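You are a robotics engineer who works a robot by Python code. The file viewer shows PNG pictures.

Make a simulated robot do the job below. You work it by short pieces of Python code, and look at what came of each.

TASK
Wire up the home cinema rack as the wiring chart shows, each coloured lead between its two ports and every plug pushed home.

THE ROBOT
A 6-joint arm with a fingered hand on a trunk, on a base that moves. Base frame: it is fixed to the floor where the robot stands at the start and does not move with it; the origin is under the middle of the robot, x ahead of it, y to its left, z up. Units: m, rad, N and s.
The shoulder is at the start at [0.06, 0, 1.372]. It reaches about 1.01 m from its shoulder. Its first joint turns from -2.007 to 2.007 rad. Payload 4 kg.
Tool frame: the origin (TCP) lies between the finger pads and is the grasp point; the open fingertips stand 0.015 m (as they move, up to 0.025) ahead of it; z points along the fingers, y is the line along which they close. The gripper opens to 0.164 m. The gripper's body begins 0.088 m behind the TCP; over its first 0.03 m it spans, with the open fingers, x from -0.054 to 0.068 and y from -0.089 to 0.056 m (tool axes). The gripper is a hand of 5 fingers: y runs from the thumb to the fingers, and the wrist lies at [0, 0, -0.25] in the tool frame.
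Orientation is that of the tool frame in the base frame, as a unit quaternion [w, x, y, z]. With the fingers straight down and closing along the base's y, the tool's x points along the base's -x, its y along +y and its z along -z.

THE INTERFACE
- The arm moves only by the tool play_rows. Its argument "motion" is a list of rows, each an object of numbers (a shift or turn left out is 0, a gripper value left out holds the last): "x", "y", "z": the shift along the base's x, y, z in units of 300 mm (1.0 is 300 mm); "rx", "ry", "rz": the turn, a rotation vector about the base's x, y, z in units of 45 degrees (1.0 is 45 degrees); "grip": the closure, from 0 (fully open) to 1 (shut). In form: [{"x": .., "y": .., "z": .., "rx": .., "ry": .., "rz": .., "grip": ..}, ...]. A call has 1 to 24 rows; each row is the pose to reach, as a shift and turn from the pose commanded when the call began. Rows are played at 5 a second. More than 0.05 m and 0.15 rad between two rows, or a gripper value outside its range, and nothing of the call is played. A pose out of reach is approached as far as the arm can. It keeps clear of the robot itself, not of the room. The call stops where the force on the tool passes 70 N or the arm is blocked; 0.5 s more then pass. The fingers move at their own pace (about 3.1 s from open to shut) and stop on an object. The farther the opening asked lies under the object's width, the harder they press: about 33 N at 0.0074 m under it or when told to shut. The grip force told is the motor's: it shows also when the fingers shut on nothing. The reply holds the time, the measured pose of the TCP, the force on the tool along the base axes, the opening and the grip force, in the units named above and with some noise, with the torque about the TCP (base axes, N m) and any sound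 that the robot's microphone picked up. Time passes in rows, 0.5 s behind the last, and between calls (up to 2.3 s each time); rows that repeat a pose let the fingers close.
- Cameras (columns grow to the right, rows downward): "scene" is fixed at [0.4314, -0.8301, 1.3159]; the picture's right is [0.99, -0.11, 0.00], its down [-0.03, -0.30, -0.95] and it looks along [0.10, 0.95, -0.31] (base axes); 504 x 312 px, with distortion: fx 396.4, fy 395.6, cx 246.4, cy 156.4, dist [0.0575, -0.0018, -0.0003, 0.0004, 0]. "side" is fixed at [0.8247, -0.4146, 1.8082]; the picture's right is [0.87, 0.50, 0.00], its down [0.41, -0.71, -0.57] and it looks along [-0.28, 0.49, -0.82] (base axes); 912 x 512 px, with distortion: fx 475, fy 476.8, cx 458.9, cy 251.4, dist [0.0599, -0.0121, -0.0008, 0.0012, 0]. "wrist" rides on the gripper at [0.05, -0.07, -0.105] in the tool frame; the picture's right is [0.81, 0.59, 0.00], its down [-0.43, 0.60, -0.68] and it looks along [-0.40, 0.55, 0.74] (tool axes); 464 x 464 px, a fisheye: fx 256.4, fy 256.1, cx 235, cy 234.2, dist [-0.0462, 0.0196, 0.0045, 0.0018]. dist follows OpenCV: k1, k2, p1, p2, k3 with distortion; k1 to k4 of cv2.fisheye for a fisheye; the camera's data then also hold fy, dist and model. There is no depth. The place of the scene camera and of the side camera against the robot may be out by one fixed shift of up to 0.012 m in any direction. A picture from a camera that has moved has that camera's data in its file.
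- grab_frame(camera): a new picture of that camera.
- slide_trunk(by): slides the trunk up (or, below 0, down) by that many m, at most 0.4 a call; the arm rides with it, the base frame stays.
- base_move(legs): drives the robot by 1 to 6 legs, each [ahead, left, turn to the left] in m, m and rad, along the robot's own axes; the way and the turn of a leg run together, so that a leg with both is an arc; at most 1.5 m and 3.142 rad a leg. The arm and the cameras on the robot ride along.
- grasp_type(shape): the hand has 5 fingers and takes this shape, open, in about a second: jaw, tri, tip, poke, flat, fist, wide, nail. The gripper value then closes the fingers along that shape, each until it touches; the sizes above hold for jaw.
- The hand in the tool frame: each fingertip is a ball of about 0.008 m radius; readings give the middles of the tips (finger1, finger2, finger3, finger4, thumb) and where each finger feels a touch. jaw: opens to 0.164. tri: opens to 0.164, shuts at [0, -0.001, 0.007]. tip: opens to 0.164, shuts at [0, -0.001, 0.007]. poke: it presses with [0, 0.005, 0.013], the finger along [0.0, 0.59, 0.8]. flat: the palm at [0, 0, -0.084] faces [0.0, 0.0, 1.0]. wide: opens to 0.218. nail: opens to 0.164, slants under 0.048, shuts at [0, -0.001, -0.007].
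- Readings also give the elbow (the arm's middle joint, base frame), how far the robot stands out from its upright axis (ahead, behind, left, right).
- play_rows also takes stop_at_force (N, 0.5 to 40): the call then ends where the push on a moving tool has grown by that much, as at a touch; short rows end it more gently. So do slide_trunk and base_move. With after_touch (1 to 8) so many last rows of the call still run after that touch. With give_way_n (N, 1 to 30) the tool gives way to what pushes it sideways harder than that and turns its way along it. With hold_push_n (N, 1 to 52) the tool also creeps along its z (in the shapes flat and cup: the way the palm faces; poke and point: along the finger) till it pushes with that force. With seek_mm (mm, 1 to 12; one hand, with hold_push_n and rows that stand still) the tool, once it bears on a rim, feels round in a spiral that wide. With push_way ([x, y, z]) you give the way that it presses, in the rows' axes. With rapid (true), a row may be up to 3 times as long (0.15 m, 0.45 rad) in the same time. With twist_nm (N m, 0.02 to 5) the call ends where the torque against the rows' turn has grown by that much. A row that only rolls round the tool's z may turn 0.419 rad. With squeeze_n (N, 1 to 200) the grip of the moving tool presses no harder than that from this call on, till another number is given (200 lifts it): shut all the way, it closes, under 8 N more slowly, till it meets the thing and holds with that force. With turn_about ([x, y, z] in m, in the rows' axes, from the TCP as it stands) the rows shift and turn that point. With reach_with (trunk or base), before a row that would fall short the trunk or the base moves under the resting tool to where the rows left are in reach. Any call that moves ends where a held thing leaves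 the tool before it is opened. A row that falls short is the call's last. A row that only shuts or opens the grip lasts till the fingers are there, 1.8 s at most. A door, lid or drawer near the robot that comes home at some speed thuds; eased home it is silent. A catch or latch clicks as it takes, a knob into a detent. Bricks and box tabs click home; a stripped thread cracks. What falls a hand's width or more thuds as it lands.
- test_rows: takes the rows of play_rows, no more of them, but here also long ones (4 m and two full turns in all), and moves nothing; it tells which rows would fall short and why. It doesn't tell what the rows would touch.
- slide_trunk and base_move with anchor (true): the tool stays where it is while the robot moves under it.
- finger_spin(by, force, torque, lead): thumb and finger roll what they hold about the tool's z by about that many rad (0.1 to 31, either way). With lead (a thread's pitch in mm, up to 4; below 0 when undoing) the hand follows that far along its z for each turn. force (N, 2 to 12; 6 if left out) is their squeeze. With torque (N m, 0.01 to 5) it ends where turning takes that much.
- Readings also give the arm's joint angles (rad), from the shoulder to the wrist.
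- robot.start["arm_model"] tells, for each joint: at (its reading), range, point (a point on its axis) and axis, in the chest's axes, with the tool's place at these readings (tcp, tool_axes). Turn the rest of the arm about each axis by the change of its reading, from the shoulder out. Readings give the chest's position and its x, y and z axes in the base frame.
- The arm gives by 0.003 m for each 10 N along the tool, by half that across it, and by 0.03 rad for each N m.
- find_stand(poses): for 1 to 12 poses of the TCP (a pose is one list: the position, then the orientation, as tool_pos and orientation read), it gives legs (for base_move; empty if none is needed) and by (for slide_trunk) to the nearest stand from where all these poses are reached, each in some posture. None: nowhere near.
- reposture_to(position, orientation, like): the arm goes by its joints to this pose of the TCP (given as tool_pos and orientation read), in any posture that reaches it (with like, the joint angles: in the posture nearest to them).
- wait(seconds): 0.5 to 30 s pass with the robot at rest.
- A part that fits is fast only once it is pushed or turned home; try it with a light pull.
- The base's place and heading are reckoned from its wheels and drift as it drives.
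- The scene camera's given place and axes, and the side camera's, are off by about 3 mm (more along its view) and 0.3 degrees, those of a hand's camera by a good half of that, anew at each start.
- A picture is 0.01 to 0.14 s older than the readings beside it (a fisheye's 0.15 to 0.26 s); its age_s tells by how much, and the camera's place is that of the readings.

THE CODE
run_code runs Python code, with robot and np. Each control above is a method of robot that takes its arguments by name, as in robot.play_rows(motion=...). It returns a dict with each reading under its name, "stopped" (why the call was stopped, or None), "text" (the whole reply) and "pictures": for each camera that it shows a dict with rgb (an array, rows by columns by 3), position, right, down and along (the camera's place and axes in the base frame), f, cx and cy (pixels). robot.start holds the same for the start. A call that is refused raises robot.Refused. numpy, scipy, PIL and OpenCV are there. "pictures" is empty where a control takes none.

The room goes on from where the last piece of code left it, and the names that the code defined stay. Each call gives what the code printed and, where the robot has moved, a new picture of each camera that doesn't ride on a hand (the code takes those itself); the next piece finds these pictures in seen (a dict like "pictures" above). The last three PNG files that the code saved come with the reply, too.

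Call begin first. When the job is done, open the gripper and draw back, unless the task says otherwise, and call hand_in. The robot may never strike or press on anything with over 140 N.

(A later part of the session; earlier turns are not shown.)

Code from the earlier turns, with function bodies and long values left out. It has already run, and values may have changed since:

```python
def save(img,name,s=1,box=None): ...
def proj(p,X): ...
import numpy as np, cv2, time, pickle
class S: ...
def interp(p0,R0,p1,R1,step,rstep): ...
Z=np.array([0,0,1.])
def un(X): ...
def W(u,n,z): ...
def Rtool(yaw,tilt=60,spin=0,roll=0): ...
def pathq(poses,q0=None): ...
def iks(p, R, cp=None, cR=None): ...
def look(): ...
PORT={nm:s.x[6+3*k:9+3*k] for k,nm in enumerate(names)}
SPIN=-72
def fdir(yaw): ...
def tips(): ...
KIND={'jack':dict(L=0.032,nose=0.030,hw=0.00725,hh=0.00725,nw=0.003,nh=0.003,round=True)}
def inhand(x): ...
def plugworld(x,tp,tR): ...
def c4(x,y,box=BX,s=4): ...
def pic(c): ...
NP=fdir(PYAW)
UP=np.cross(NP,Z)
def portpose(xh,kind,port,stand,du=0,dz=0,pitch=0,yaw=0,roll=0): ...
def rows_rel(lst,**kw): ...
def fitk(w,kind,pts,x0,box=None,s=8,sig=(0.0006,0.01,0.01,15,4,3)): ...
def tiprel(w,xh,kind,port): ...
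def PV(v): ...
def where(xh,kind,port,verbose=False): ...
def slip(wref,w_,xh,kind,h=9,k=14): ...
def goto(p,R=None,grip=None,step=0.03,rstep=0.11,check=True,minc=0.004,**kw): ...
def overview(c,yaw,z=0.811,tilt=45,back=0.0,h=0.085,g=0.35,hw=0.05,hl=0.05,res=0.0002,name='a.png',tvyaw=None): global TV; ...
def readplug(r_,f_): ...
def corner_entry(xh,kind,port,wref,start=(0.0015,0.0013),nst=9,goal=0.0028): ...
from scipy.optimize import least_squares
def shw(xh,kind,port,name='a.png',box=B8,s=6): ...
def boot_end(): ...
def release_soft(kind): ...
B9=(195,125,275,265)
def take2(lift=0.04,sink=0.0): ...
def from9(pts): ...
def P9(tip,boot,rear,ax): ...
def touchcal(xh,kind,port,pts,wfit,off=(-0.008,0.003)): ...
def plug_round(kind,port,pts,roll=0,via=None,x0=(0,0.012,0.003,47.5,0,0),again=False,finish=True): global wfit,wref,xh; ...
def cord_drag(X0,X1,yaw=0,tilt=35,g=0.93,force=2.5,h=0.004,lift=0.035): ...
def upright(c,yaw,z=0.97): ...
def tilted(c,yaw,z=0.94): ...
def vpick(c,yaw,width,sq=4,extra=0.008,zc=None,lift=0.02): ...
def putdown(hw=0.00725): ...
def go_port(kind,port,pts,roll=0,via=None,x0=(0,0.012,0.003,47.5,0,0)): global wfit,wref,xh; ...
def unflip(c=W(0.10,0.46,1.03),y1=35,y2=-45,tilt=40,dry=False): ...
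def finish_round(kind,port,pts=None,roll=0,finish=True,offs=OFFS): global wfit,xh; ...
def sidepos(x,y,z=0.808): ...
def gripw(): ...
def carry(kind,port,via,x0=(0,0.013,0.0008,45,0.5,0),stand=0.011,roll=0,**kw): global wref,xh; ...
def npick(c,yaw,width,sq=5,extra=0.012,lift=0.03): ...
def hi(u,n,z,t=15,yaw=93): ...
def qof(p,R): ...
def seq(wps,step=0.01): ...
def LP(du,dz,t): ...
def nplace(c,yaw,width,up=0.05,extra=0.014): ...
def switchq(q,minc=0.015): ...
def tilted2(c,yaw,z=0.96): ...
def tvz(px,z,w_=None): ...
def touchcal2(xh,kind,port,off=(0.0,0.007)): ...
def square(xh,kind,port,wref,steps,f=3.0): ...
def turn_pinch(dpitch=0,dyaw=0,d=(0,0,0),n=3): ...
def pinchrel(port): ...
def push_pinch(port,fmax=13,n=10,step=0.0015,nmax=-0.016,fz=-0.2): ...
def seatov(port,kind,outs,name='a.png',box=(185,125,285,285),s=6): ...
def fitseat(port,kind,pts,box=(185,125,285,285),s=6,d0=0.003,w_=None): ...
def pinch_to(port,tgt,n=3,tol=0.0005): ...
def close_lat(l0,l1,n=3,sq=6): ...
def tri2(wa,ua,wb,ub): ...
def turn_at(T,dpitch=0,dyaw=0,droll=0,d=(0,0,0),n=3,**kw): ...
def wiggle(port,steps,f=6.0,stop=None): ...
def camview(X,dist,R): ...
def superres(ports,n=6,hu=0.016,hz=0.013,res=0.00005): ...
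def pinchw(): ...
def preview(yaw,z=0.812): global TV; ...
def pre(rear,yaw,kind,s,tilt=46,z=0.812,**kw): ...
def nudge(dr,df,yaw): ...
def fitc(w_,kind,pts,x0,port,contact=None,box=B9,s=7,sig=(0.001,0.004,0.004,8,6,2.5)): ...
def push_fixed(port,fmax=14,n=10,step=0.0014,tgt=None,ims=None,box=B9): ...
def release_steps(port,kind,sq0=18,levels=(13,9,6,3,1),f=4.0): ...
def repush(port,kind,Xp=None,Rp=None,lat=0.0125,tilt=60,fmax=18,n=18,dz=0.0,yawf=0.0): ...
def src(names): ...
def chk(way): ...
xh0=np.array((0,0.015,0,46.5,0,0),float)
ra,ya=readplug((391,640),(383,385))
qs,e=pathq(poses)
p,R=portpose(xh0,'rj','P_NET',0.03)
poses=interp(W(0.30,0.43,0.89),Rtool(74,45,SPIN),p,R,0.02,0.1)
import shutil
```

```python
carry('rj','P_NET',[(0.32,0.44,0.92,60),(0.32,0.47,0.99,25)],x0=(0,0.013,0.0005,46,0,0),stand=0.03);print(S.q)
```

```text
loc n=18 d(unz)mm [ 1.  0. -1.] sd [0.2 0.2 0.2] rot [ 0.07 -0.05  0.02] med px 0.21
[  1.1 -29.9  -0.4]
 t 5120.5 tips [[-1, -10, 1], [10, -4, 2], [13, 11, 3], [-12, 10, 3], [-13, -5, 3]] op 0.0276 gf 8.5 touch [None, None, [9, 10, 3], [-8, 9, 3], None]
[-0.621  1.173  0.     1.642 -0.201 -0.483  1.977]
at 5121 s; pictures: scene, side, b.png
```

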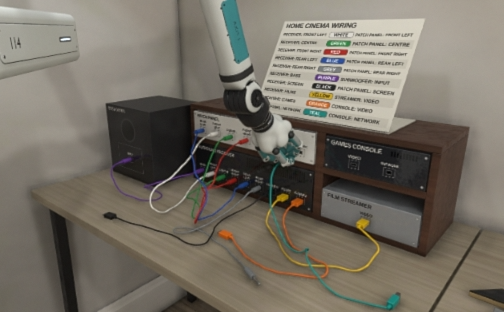

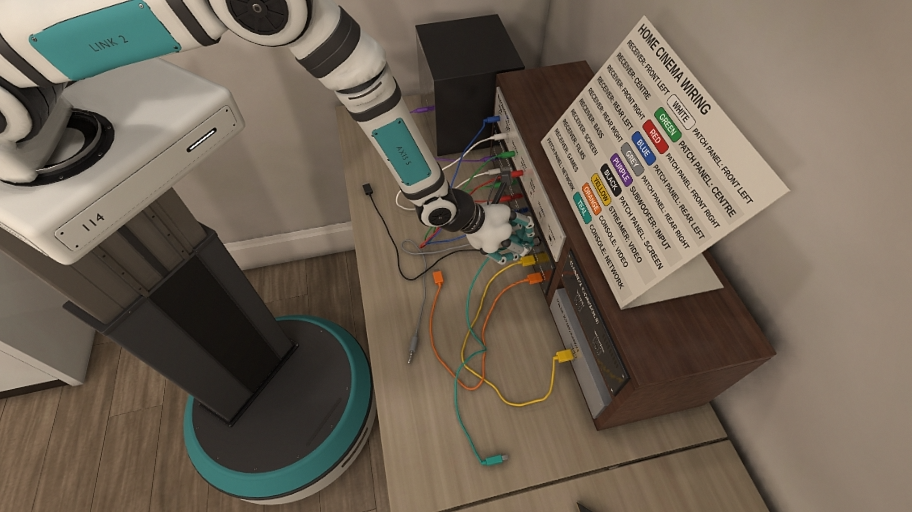

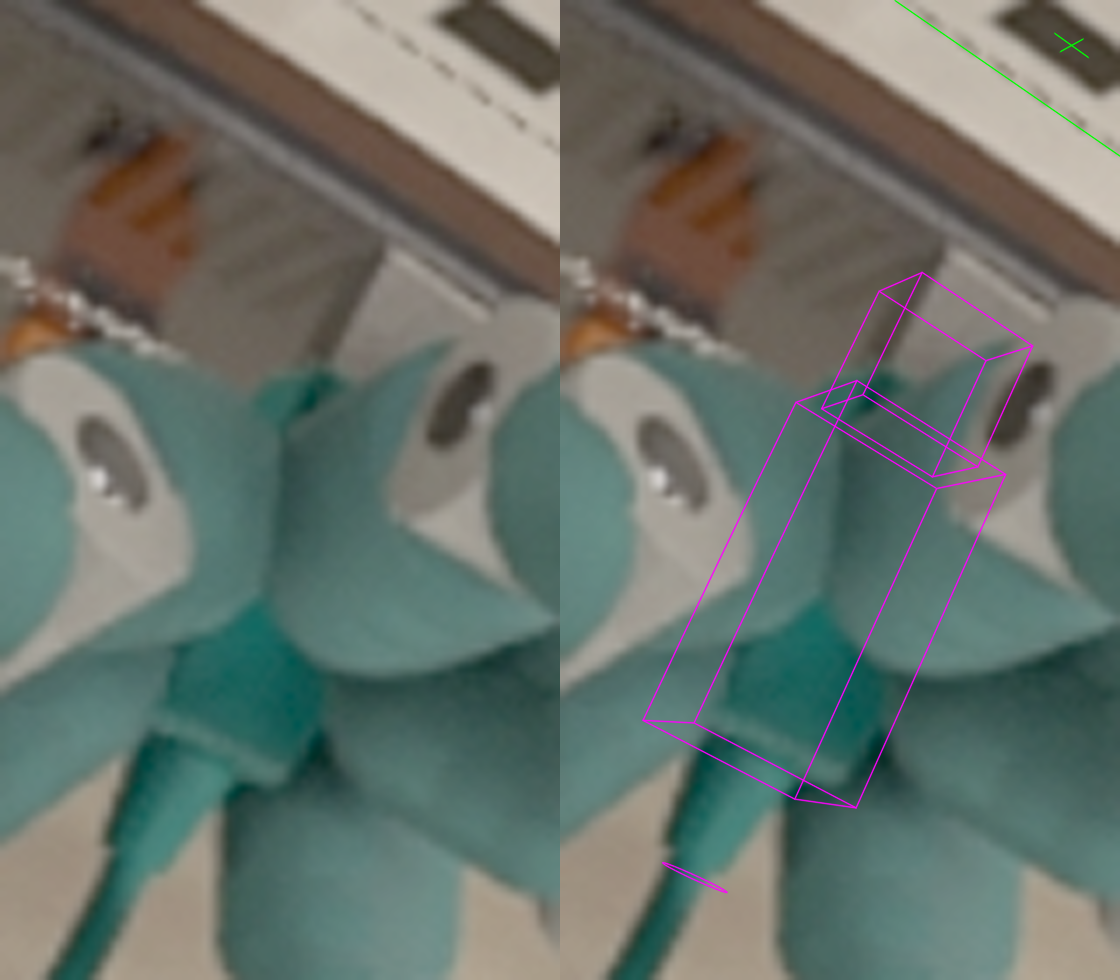

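```python
pts=dict(nTL=(386,250),nfront=(490,312),nleft=(335,360,0.8),bBL=(250,408,1.0),sh=(338,377),rtop=(165,720),rtop_=(275,780),boot=(135,860))
xh=fitk(S.wl,'rj',pts,(0,0.011,0.002,46,0,0),box=B9,s=7,sig=(0.0006,0.003,0.003,6,4,3));print(np.round(tiprel(S.wl,xh,'rj','P_NET')*1000,1));shw(xh,'rj','P_NET','b.png',box=B9,s=7)
```

```text
fit [-0.5 10.9  0.2] [42.8 -0.9 -3.7] sd [0.4 0.6 0.9 1.2 0.6 2.3] res [ 0.1  0.4 -1.8  0.9  1.6 -3.7  0.2 -0.2 -0.1  1.   0.1 -0.9 -0.  -0.6 -0.5 -0.2 -1.2]
[  1.2 -28.8   3.6]
at 5121 s; pictures: b.png
```

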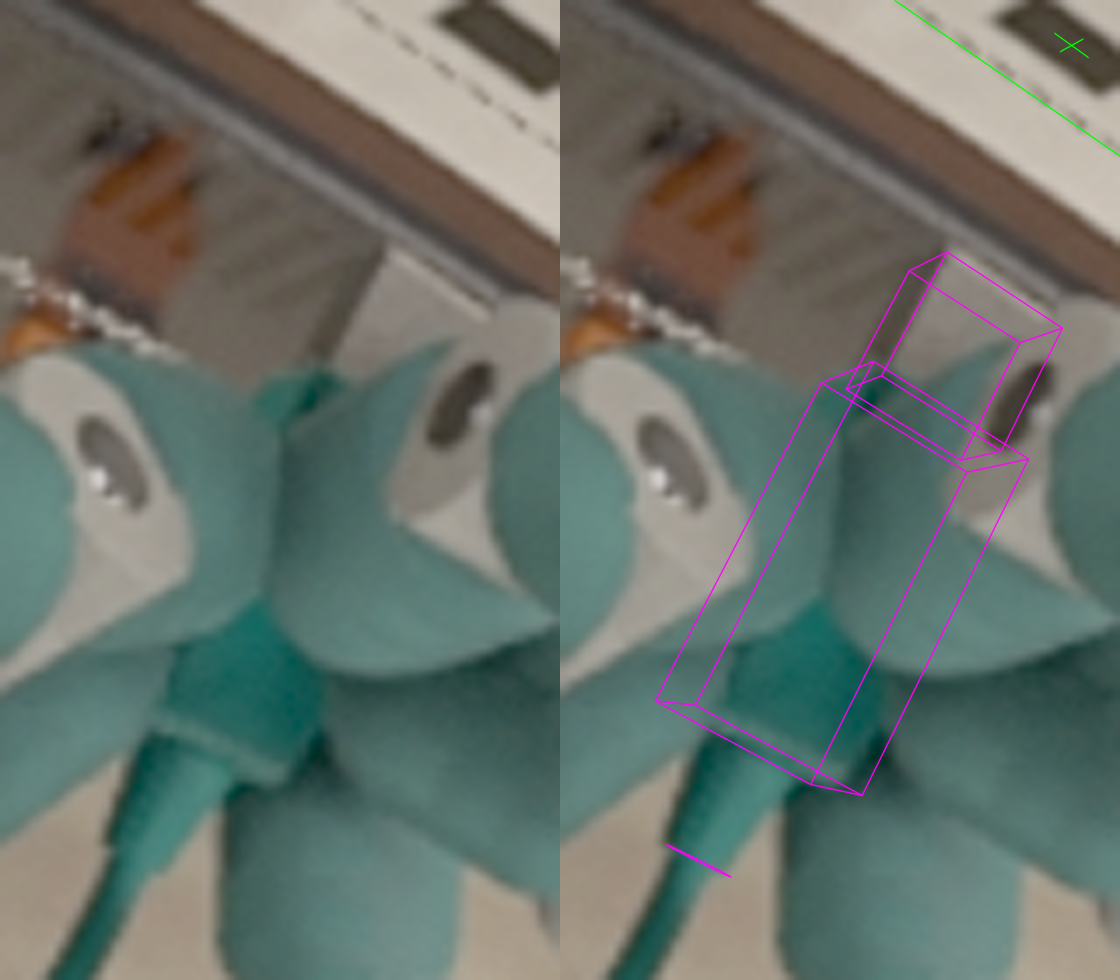

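```python
xh[5]=-1.5
x2=touchcal2(xh,'rj','P_NET',off=(0.0,0.007));wt=S.wl
shw(x2,'rj','P_NET','b.png',box=B9,s=7);tips()
```

```text
servo 1 [ 0.2 -5.2  6.6]
touch [-0.5 -2.4  6.4] [ 0.1 -1.3  0.1] True
cal [ 1.5 12.9  5.5]
 t 5130.9 tips [[-1, -10, 1], [10, -4, 2], [13, 11, 3], [-12, 10, 3], [-13, -5, 3]] op 0.0276 gf 8.6 touch [None, None, [9, 10, 3], [-9, 10, 3], None]
at 5131 s; pictures: scene, side, b.png
```

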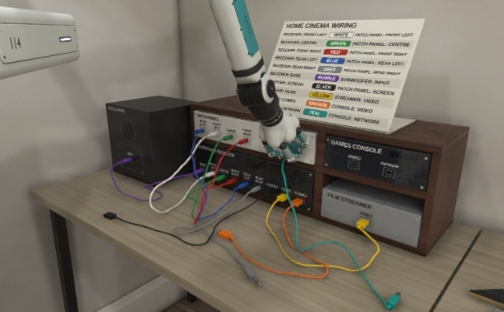

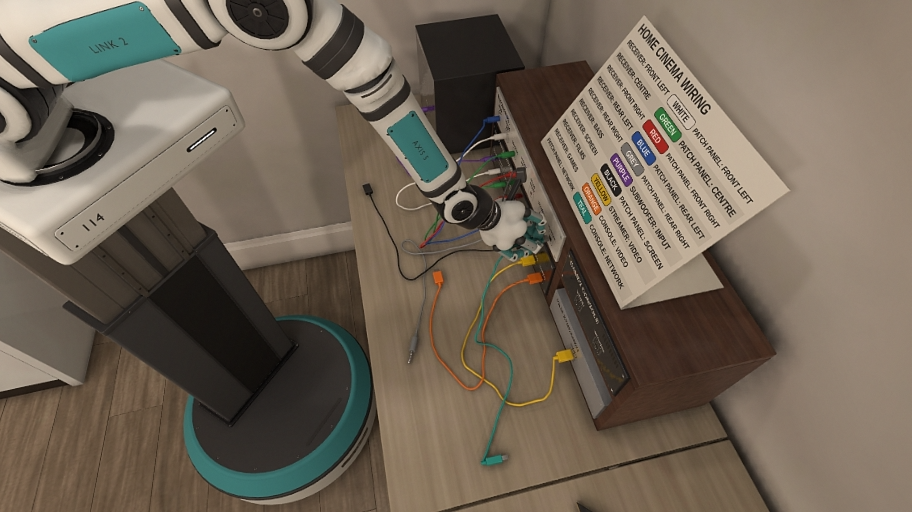

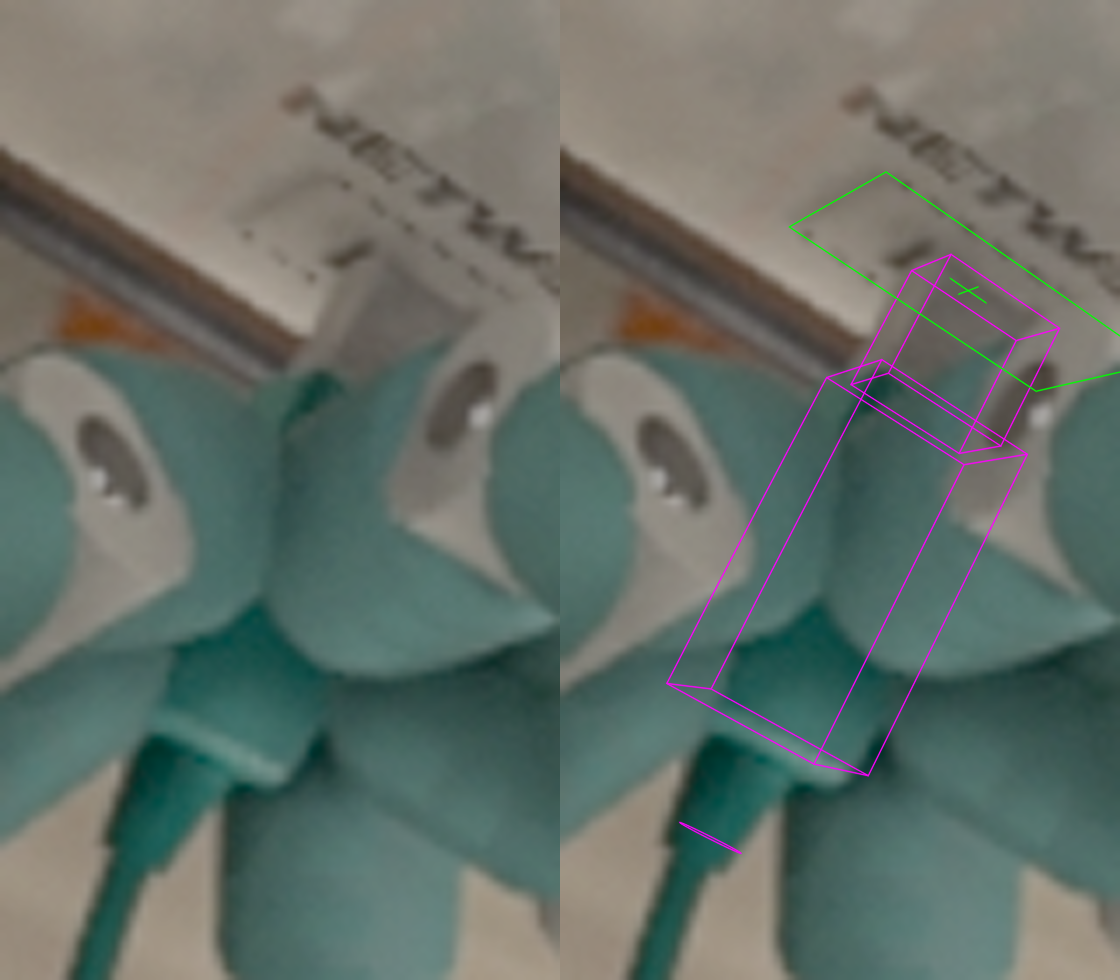

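```python
pts=dict(nTL=(386,252),nfront=(480,314,0.8),nleft=(335,360,1.0),sh=(338,377),rtop=(165,720),rtop_=(275,780),boot=(135,860))
xh=fitc(wt,'rj',pts,(0,0.011,0.002,48,0,0),'P_NET',contact=-0.0002,sig=(0.0006,0.002,0.002,8,4,2));S.wl=wt;shw(xh,'rj','P_NET','b.png',box=B9,s=7)
```

```text
fit [ 0.4 12.6  3.2] [39.4  0.6  0.6] sd [0.3 0.4 0.6 1.3 0.6 2. ] res [ 0.3 -0.5  0.3  0.6 -0.5 -0.3  0.6  1.3 -2.6 -3.6] tip [-0.6 -1.7  5.5]
at 5131 s; pictures: b.png
```

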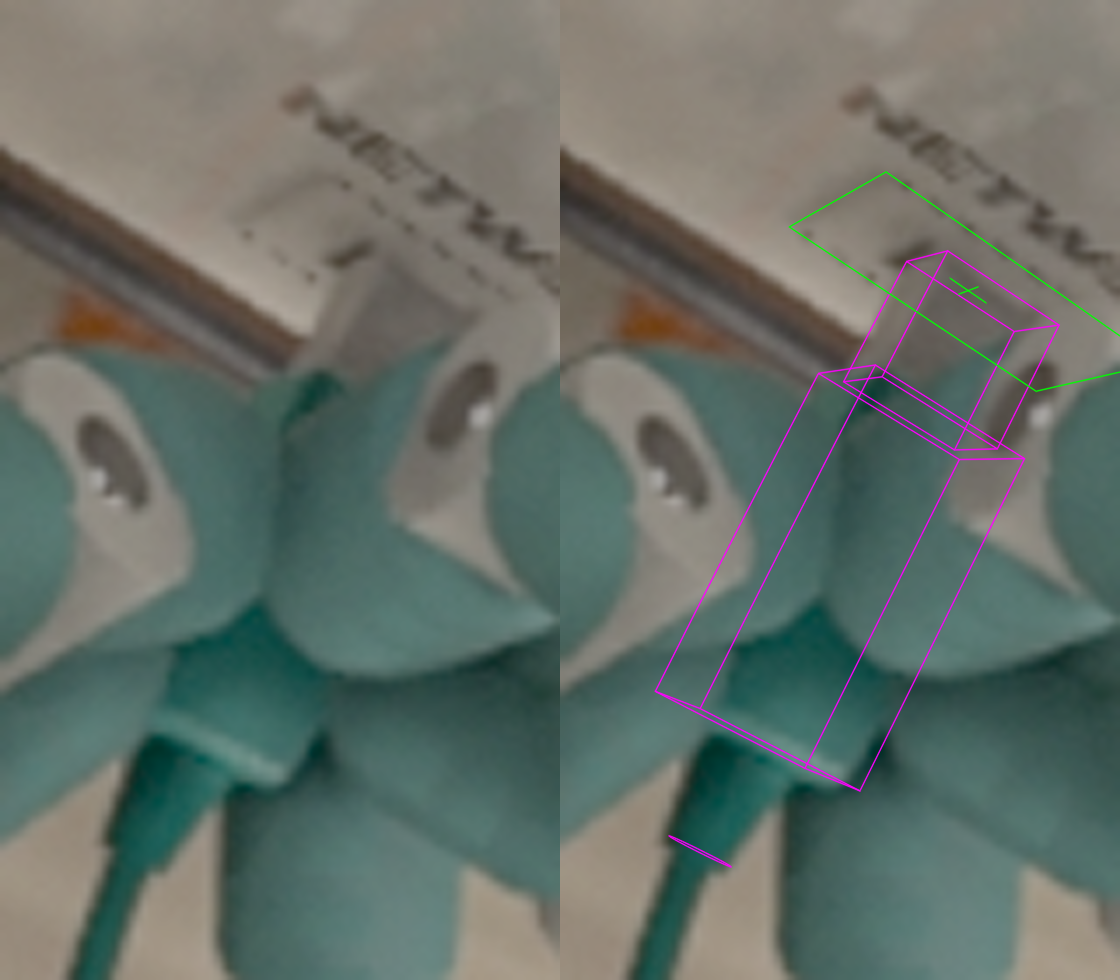

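```python
KIND['rj'].update(L=0.031,nose=0.0118)
pts=dict(nTL=(386,252),nfront=(480,314,0.8),nleft=(335,360,1.0),sh=(338,377),bBL=(256,397,1.2),rtop=(165,722),rtop_=(275,782),boot=(135,860,1.0))
xh=fitc(wt,'rj',pts,(0,0.011,0.002,46,0,0),'P_NET',contact=-0.0002,sig=(0.0006,0.002,0.002,6,4,2));S.wl=wt;shw(xh,'rj','P_NET','b.png',box=B9,s=7)
print(np.round(un(plugworld(xh,wt['tp'],wt['tR'])[1][:,1]),3))
a=pic('side');save(a['rgb'],'c.png',10,(490,200,570,280))
```

```text
fit [ 0.8 13.5  3.8] [41.4 -0.2 -0.7] sd [0.4 0.5 0.7 1.2 0.7 1.8] res [-0.1  0.3 -0.4  0.7  0.7  0.5 -2.7 -0.   0.4  0.5 -0.9 -2.2] tip [ 0.3 -1.1  3. ]
[-0.025  0.999  0.026]
at 5133 s; pictures: b.png, c.png
```

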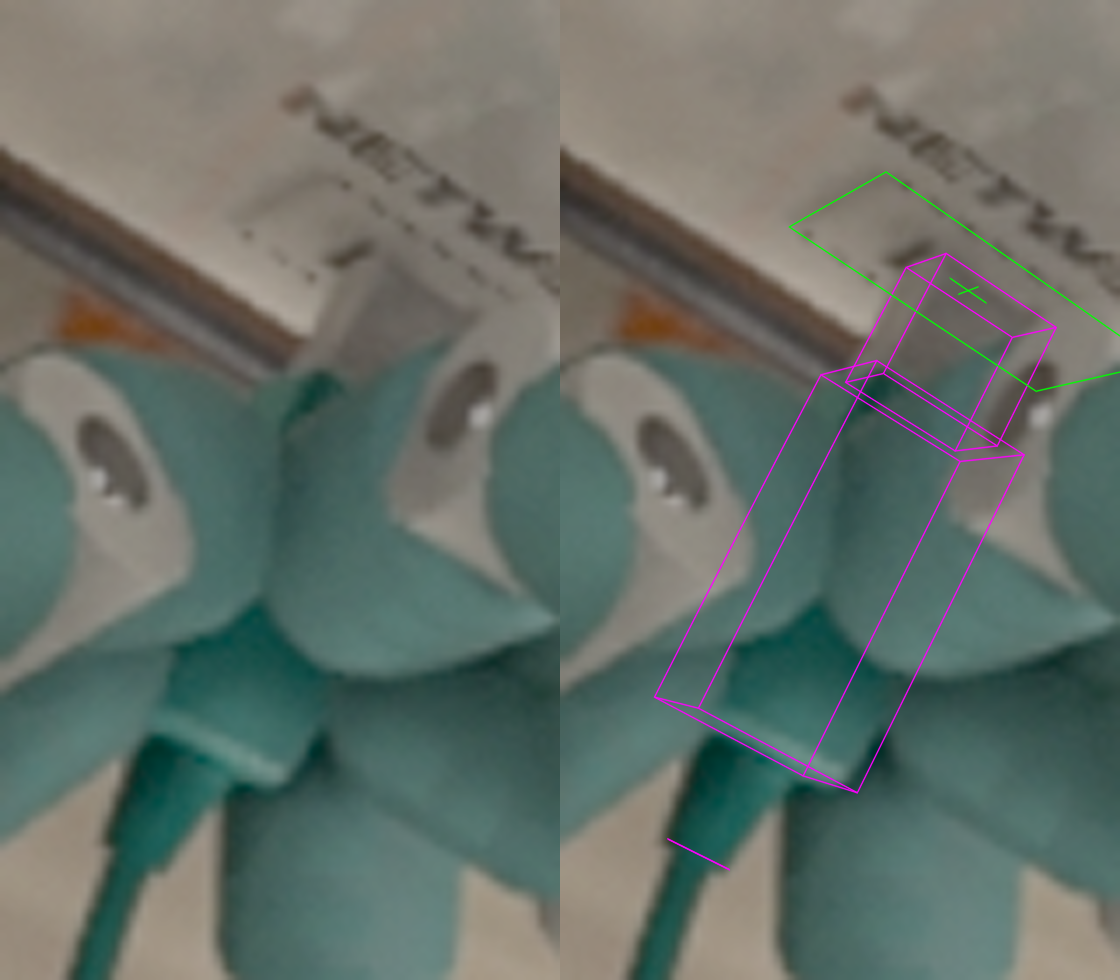

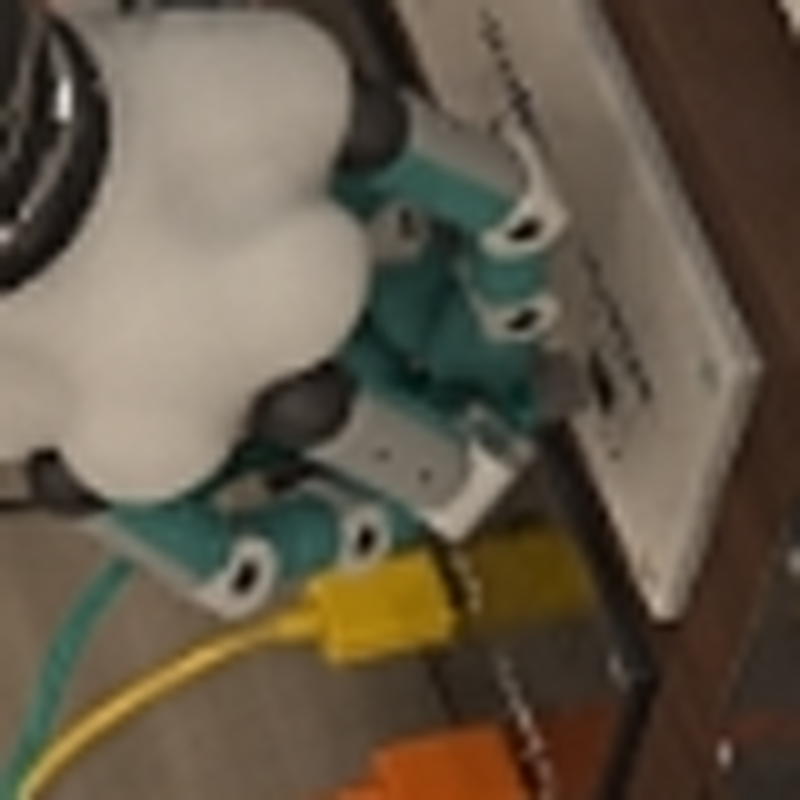

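```python
def calto(xh,kind,port,wl):
    k=KIND[kind];e=tiprel(wl,xh,kind,port);T=PORT[port]+PV(e);d=T-wl['position'];T2=wl['position']+d*((PORT[port]-NP*0.0003-wl['position'])@NP)/(d@NP)
    tip3=wl['tR'].T@(T2-wl['tp'])
    def res(x):
        Xh,Rh=inhand(np.r_[x,xh[3:]]);return (Xh+Rh@np.array([0,k['L']+k['nose'],0])-tip3)*1000
    x2=np.r_[least_squares(res,xh[:3],x_scale=0.001).x,xh[3:]];print('cal',np.round(x2[:3]*1000,1),np.round(tiprel(wl,x2,kind,port)*1000,1));return x2
xh[3]=43;xh=fitc(wt,'rj',pts,xh,'P_NET',contact=-0.0002,sig=(0.001,0.003,0.003,0.5,1,1));xh=calto(xh,'rj','P_NET',wt)
p,R=portpose(xh,'rj','P_NET',0.005,pitch=2,yaw=-2);goto(p,R,step=0.004,rstep=0.03);wref=look()
print(corner_entry(xh,'rj','P_NET',wref,nst=5,start=(0.001,0.0006)));shw(xh,'rj','P_NET','b.png',box=B9,s=7)
```

```text
fit [ 1.2 13.5  3.9] [42.6 -0.2 -0.8] sd [0.4 0.4 0.7 0.5 0.5 1. ] res [-0.5  1.  -0.8  0.5  0.5  0.5 -2.3  0.6  1.   1.1 -0.7 -2.2] tip [ 0.6 -1.   2. ]
cal [ 1.8 14.2  5.6] [ 1.1 -0.3  0.3]
servo 1 [ 0.9 -3.4  0.4]
[ 0.4 -0.1  1. ] [ 0.4 -2.7 -0.4] slip -0.4 mm (side 0.3 px, ncc 0.98) 0.0276
[ 0.2 -0.3 -0.2] [ 0.2 -1.5 -0.2] slip -0.3 mm (side 0.2 px, ncc 0.99) 0.0275
[-0.6 -0.3 -0.3] [ 1.1 -2.3  0.6] slip -0.3 mm (side -0.0 px, ncc 0.98) 0.028
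[-0.9 -0.3 -0.5] [ 1.1 -2.7  0.6] slip -0.3 mm (side -0.3 px, ncc 0.98) 0.0279
[-2.  -0.4 -1.5] [ 1.7 -1.8  0. ] slip -0.1 mm (side -0.8 px, ncc 0.97) 0.0279
False
at 5151 s; pictures: scene, side, b.png
```

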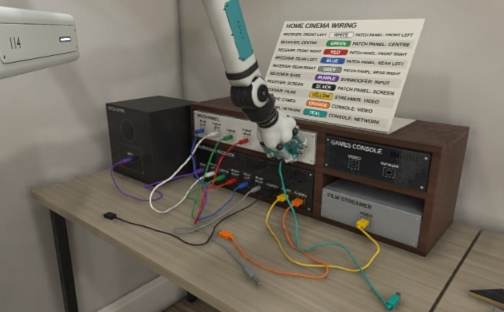

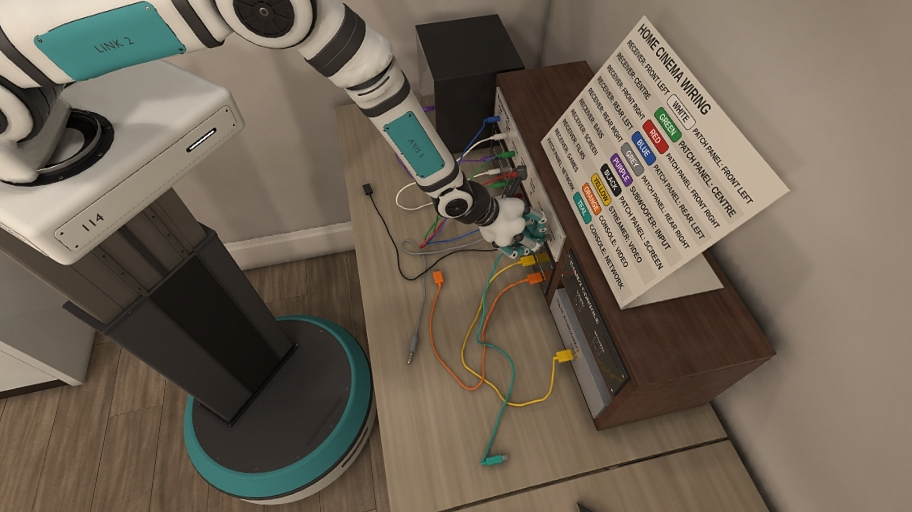

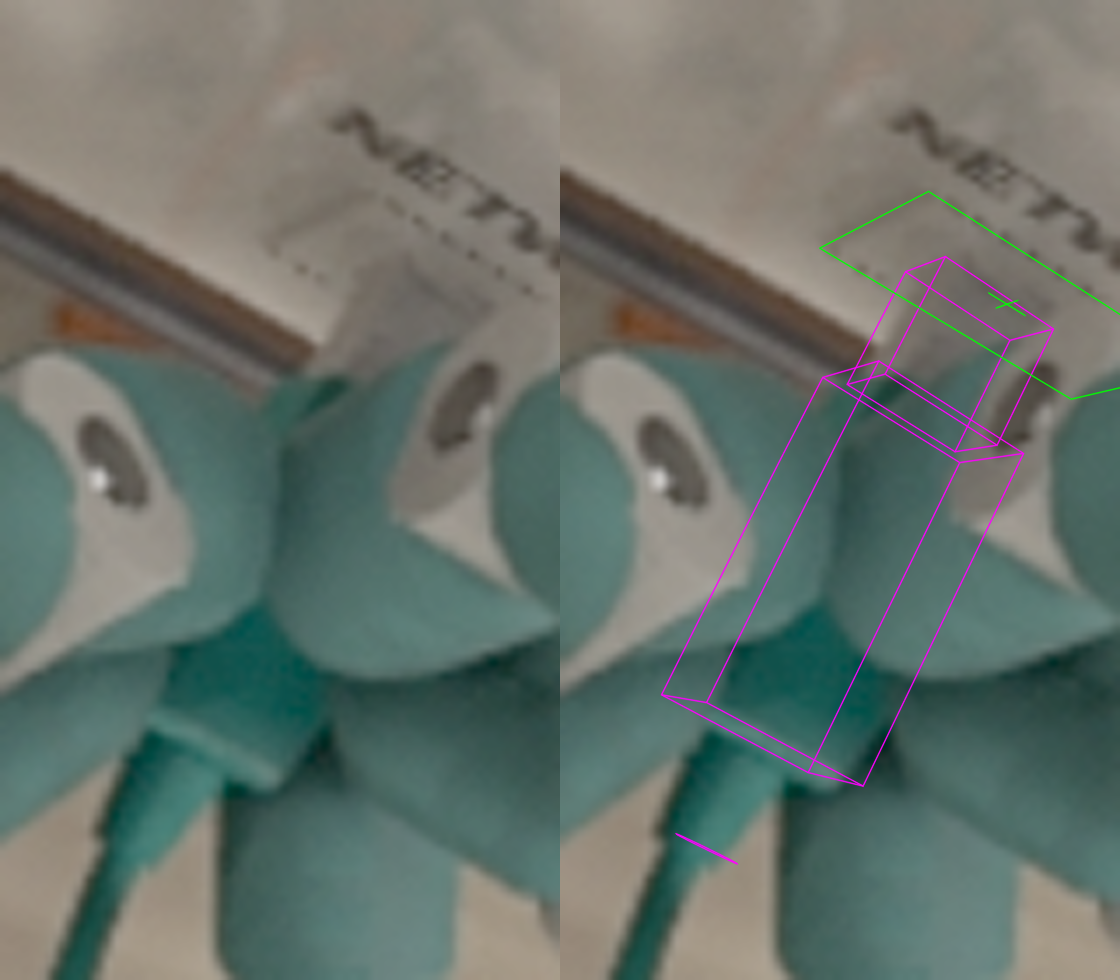

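```python
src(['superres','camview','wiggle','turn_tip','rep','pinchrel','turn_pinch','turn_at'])
def avgw(n=4): 
    ims=[look()['rgb'].astype(float) for i in range(n)];return np.mean(ims,0)
def zoomw(im,box,s=14,lo=None,hi=None):
    c=im[box[1]:box[3],box[0]:box[2]];lo=np.percentile(c,1) if lo is None else lo;hi=np.percentile(c,99.5) if hi is None else hi
    c=np.clip((c-lo)/(hi-lo),0,1)*255;return cv2.resize(c.astype(np.uint8),None,fx=s,fy=s,interpolation=cv2.INTER_CUBIC)
im=avgw();save(zoomw(im,(225,140,280,190),16),'a.png')
sd_=np.mean([pic('side')['rgb'].astype(float) for i in range(4)],0);save(zoomw(sd_,(530,222,565,255),24),'c.png')
```

```text
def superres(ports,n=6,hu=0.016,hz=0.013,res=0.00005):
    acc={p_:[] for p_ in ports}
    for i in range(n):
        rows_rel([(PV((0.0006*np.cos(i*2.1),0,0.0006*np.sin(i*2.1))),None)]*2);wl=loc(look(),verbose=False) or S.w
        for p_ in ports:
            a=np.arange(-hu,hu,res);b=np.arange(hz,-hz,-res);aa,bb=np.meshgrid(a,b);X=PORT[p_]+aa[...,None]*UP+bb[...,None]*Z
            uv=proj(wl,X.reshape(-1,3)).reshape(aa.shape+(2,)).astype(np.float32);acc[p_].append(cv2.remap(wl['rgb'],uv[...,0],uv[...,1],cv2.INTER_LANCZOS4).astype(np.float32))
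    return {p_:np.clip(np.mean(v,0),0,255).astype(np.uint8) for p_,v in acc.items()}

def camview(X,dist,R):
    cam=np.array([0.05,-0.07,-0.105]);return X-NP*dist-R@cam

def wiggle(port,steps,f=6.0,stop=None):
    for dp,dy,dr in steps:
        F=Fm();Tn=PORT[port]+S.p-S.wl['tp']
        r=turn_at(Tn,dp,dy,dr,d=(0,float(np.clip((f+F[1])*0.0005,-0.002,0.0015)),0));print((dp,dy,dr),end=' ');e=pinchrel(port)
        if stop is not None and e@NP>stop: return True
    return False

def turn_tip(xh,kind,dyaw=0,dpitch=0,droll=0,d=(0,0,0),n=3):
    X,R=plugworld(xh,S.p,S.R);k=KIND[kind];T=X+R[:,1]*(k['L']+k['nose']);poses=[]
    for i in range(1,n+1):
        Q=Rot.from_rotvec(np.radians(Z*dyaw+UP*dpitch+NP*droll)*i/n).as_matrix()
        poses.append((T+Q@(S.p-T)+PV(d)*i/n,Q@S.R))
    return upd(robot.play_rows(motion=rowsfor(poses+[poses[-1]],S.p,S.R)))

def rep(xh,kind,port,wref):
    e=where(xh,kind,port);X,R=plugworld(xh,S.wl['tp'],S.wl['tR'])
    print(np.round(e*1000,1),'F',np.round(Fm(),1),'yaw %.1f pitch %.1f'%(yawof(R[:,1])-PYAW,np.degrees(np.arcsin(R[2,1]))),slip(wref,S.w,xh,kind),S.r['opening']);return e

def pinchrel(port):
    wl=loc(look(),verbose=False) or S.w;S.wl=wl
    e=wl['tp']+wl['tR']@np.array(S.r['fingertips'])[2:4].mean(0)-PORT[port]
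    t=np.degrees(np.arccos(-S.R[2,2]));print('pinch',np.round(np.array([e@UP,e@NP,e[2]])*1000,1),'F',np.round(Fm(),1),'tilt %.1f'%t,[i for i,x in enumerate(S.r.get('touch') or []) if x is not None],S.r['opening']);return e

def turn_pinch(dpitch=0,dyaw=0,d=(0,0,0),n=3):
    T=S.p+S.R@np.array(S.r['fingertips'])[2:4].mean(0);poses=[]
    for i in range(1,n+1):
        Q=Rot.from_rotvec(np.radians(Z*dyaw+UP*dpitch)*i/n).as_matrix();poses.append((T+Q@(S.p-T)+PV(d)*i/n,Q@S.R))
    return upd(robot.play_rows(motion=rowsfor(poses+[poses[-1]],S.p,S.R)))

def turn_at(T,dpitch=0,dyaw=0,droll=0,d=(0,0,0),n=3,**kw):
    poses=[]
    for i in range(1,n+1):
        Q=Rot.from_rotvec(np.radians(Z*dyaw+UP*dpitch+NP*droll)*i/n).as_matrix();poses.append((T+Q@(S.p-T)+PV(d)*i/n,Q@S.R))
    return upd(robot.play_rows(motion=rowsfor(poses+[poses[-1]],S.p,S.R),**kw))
at 5157 s; pictures: scene, side, a.png, c.png
```

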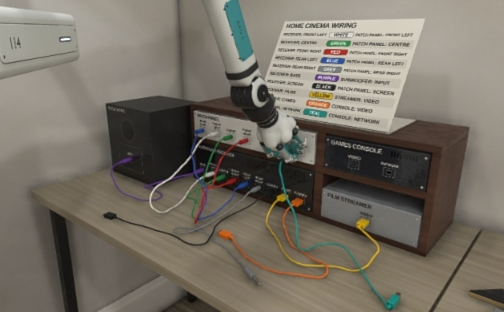

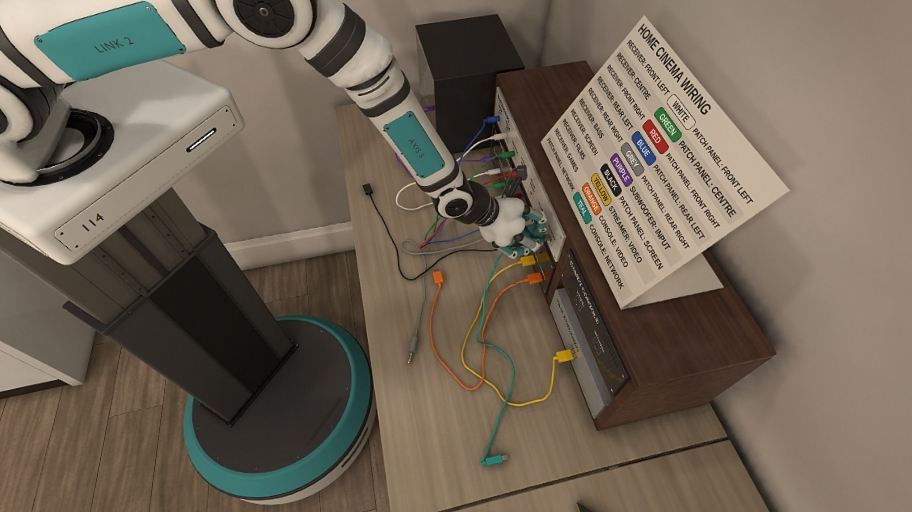

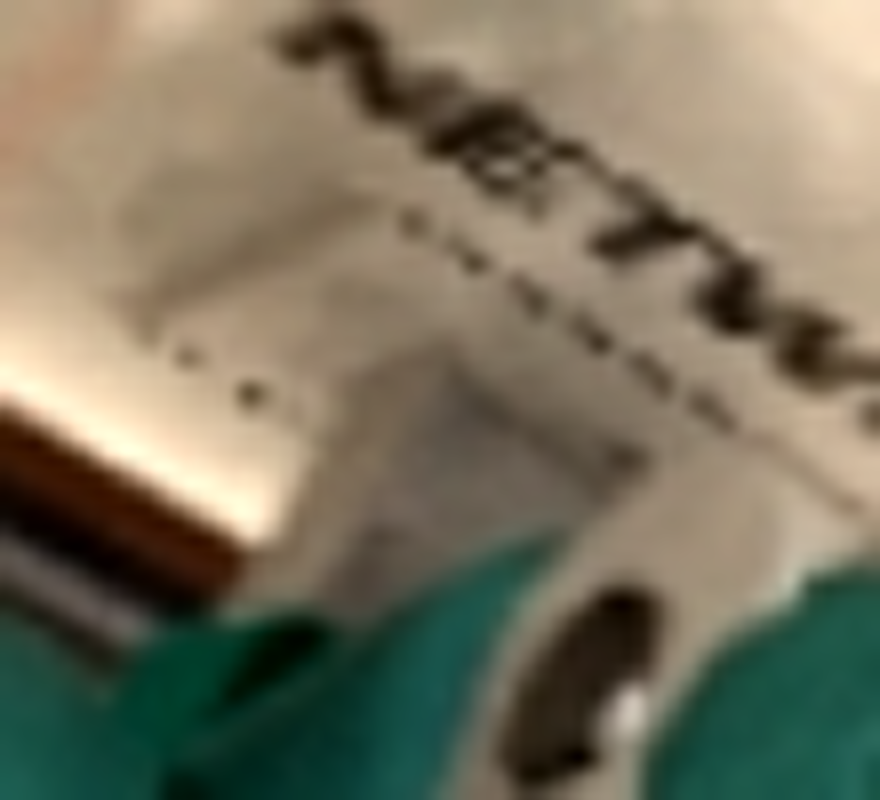

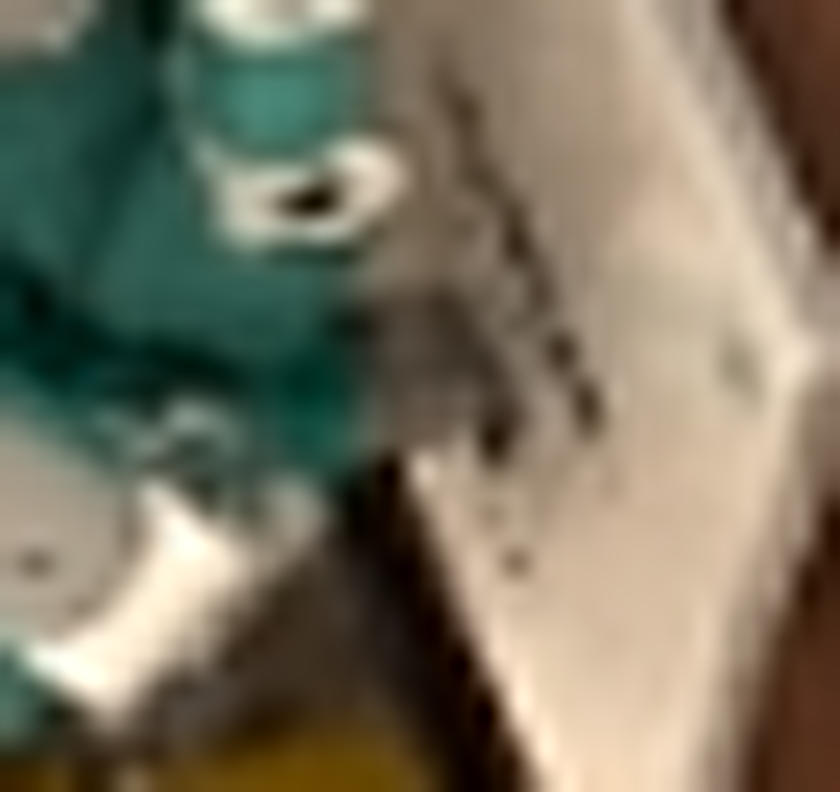

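```python
rows_rel([(PV((0.001,-0.002,0)),None),(PV((0.002,-0.006,0.001)),None),(PV((0.002,-0.006,0.001)),None)])
p,R=portpose(xh,'rj','P_NET',0.006,pitch=7,yaw=-5,du=0.001,dz=0.001);goto(p,R,step=0.004,rstep=0.03)
print(np.round(where(xh,'rj','P_NET')*1000,1),slip(wref,S.w,xh,'rj'));shw(xh,'rj','P_NET','b.png',box=B9,s=7);tips()
im=avgw(3);save(zoomw(im,(225,140,280,190),16),'a.png')
```

```text
[ 4.3 -5.6  1.6] slip 0.0 mm (side 0.0 px, ncc 0.93)
 t 5161.4 tips [[-1, -10, 1], [11, -3, 0], [13, 11, 4], [-12, 10, 3], [-13, -5, 3]] op 0.0279 gf 9.3 touch [None, None, [8, 11, 3], [-8, 10, 2], None]
at 5164 s; pictures: scene, side, b.png, a.png
```

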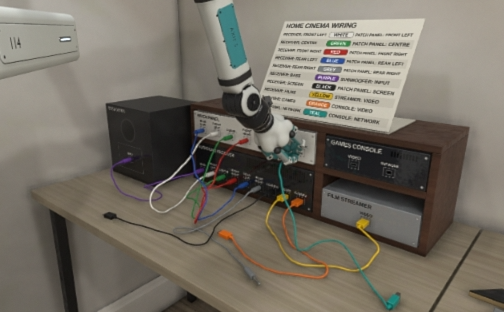

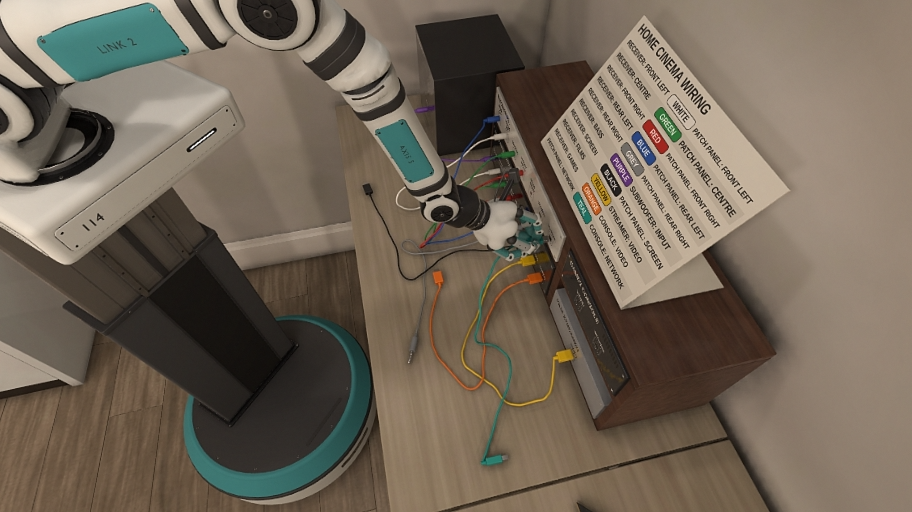

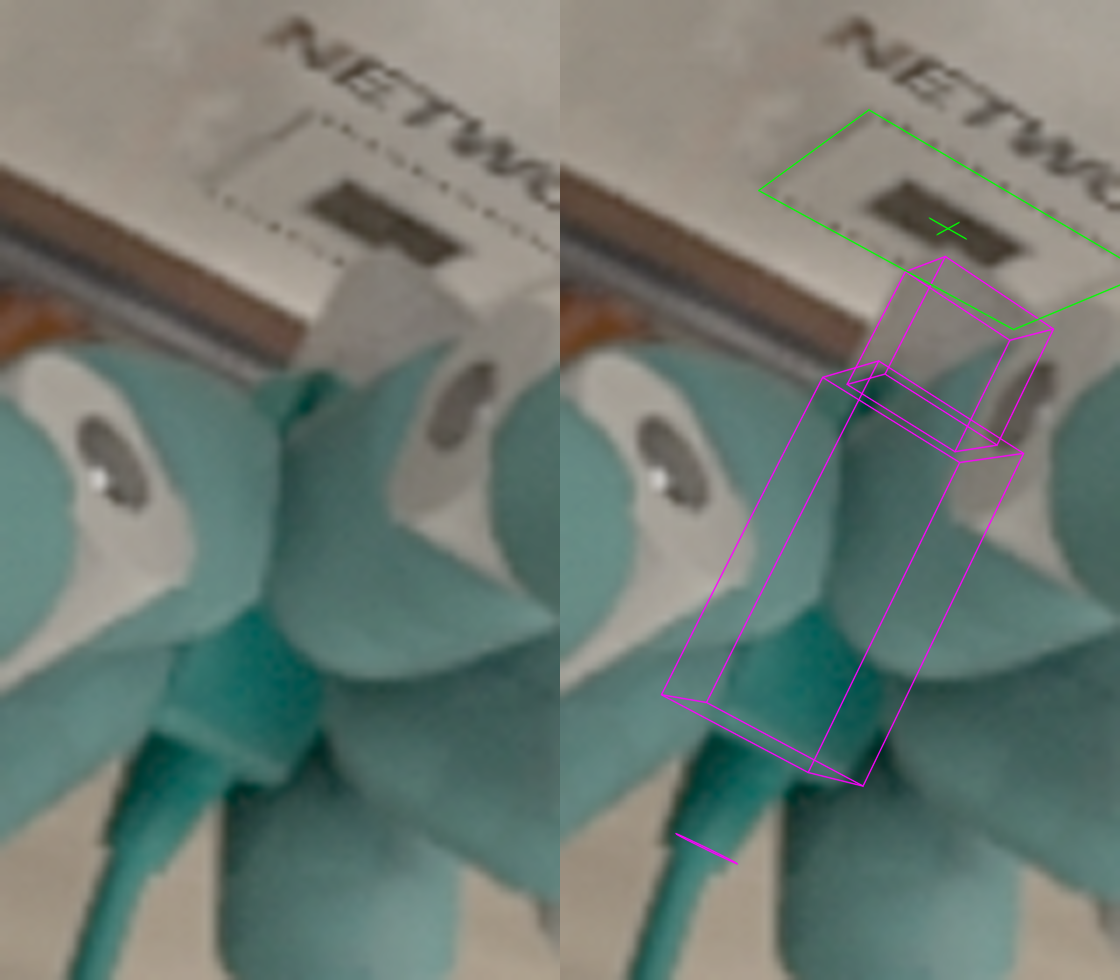

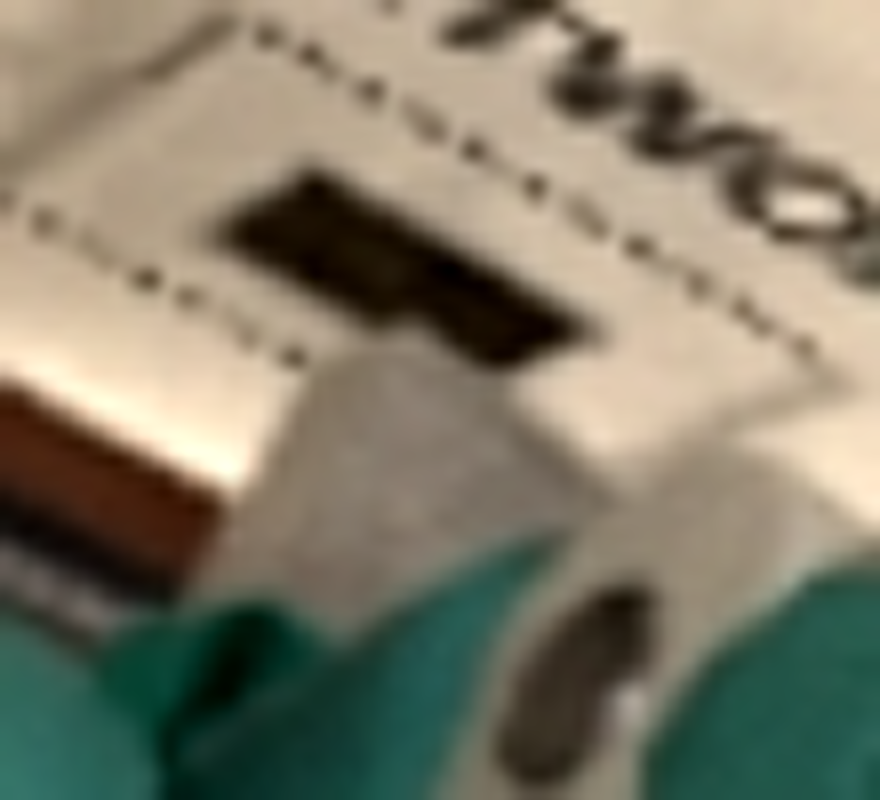

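```python
def holept(px,port,box=B9,s=7,w_=None):
    w_=S.wl if w_ is None else w_;uv=c4(px[0],px[1],box,s)
    f=lambda x:proj(w_,PORT[port]+UP*x[0]+Z*x[1])-uv
    return least_squares(f,[0,0],x_scale=0.001).x*1000
for px in [(348,180),(468,246),(435,267),(305,208)]: print(np.round(holept(px,'P_NET'),1))
pts=dict(nTL=(391,247),nfront=(472,315,0.8),sh=(336,377),rtop=(165,718),rtop_=(275,778),boot=(135,860,1.0))
x3=fitc(S.wl,'rj',pts,xh,'P_NET',sig=(0.0004,0.0005,0.0005,1,2,1))
```

```text
[-6.5  4. ]
[5.9 4.5]
[ 6.4 -1.9]
[-6.4 -4.2]
fit [ 1.6 14.2  5.2] [41.2 -0.1 -0.6] sd [0.3 0.3 0.4 0.8 0.6 1. ] res [-1.1  2.3  0.4  1.   0.1  0.5  1.1 -1.4] tip [ 3.9 -6.   2.9]
at 5164 s; pictures: none, as the robot has not moved
```

```python
xh=x3;wref=look()
print(corner_entry(xh,'rj','P_NET',wref,nst=6,start=(0.0013,0.0018)));shw(xh,'rj','P_NET','b.png',box=B9,s=7)
im=avgw(3);save(zoomw(im,(225,140,280,190),16),'a.png')
```

```text
servo 1 [ 1.1 -3.5  2.1]
[ 0.8 -0.5  2.1] [ 0.9 -2.2  0. ] slip -0.3 mm (side -0.0 px, ncc 0.99) 0.0279
[ 0.7 -0.3  1.5] [ 0.6 -2.6  0. ] slip -0.3 mm (side -0.0 px, ncc 0.99) 0.0279
[ 0.  -0.4  1.1] [ 0.7 -2.5 -0.2] slip -0.3 mm (side -0.3 px, ncc 0.98) 0.0279
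[-1.4 -0.2  0.9] [ 1.  -0.5  0. ] slip 0.2 mm (side -0.4 px, ncc 0.99) 0.0279
[-1.4 -0.2  0.3] [ 1.  -0.3  0.1] slip 0.2 mm (side -0.4 px, ncc 0.99) 0.0279
[-2.4  0.8  0.1] [ 1.5 -1.6  0.4] slip 0.1 mm (side -0.7 px, ncc 0.98) 0.0279
False
at 5186 s; pictures: scene, side, b.png, a.png
```

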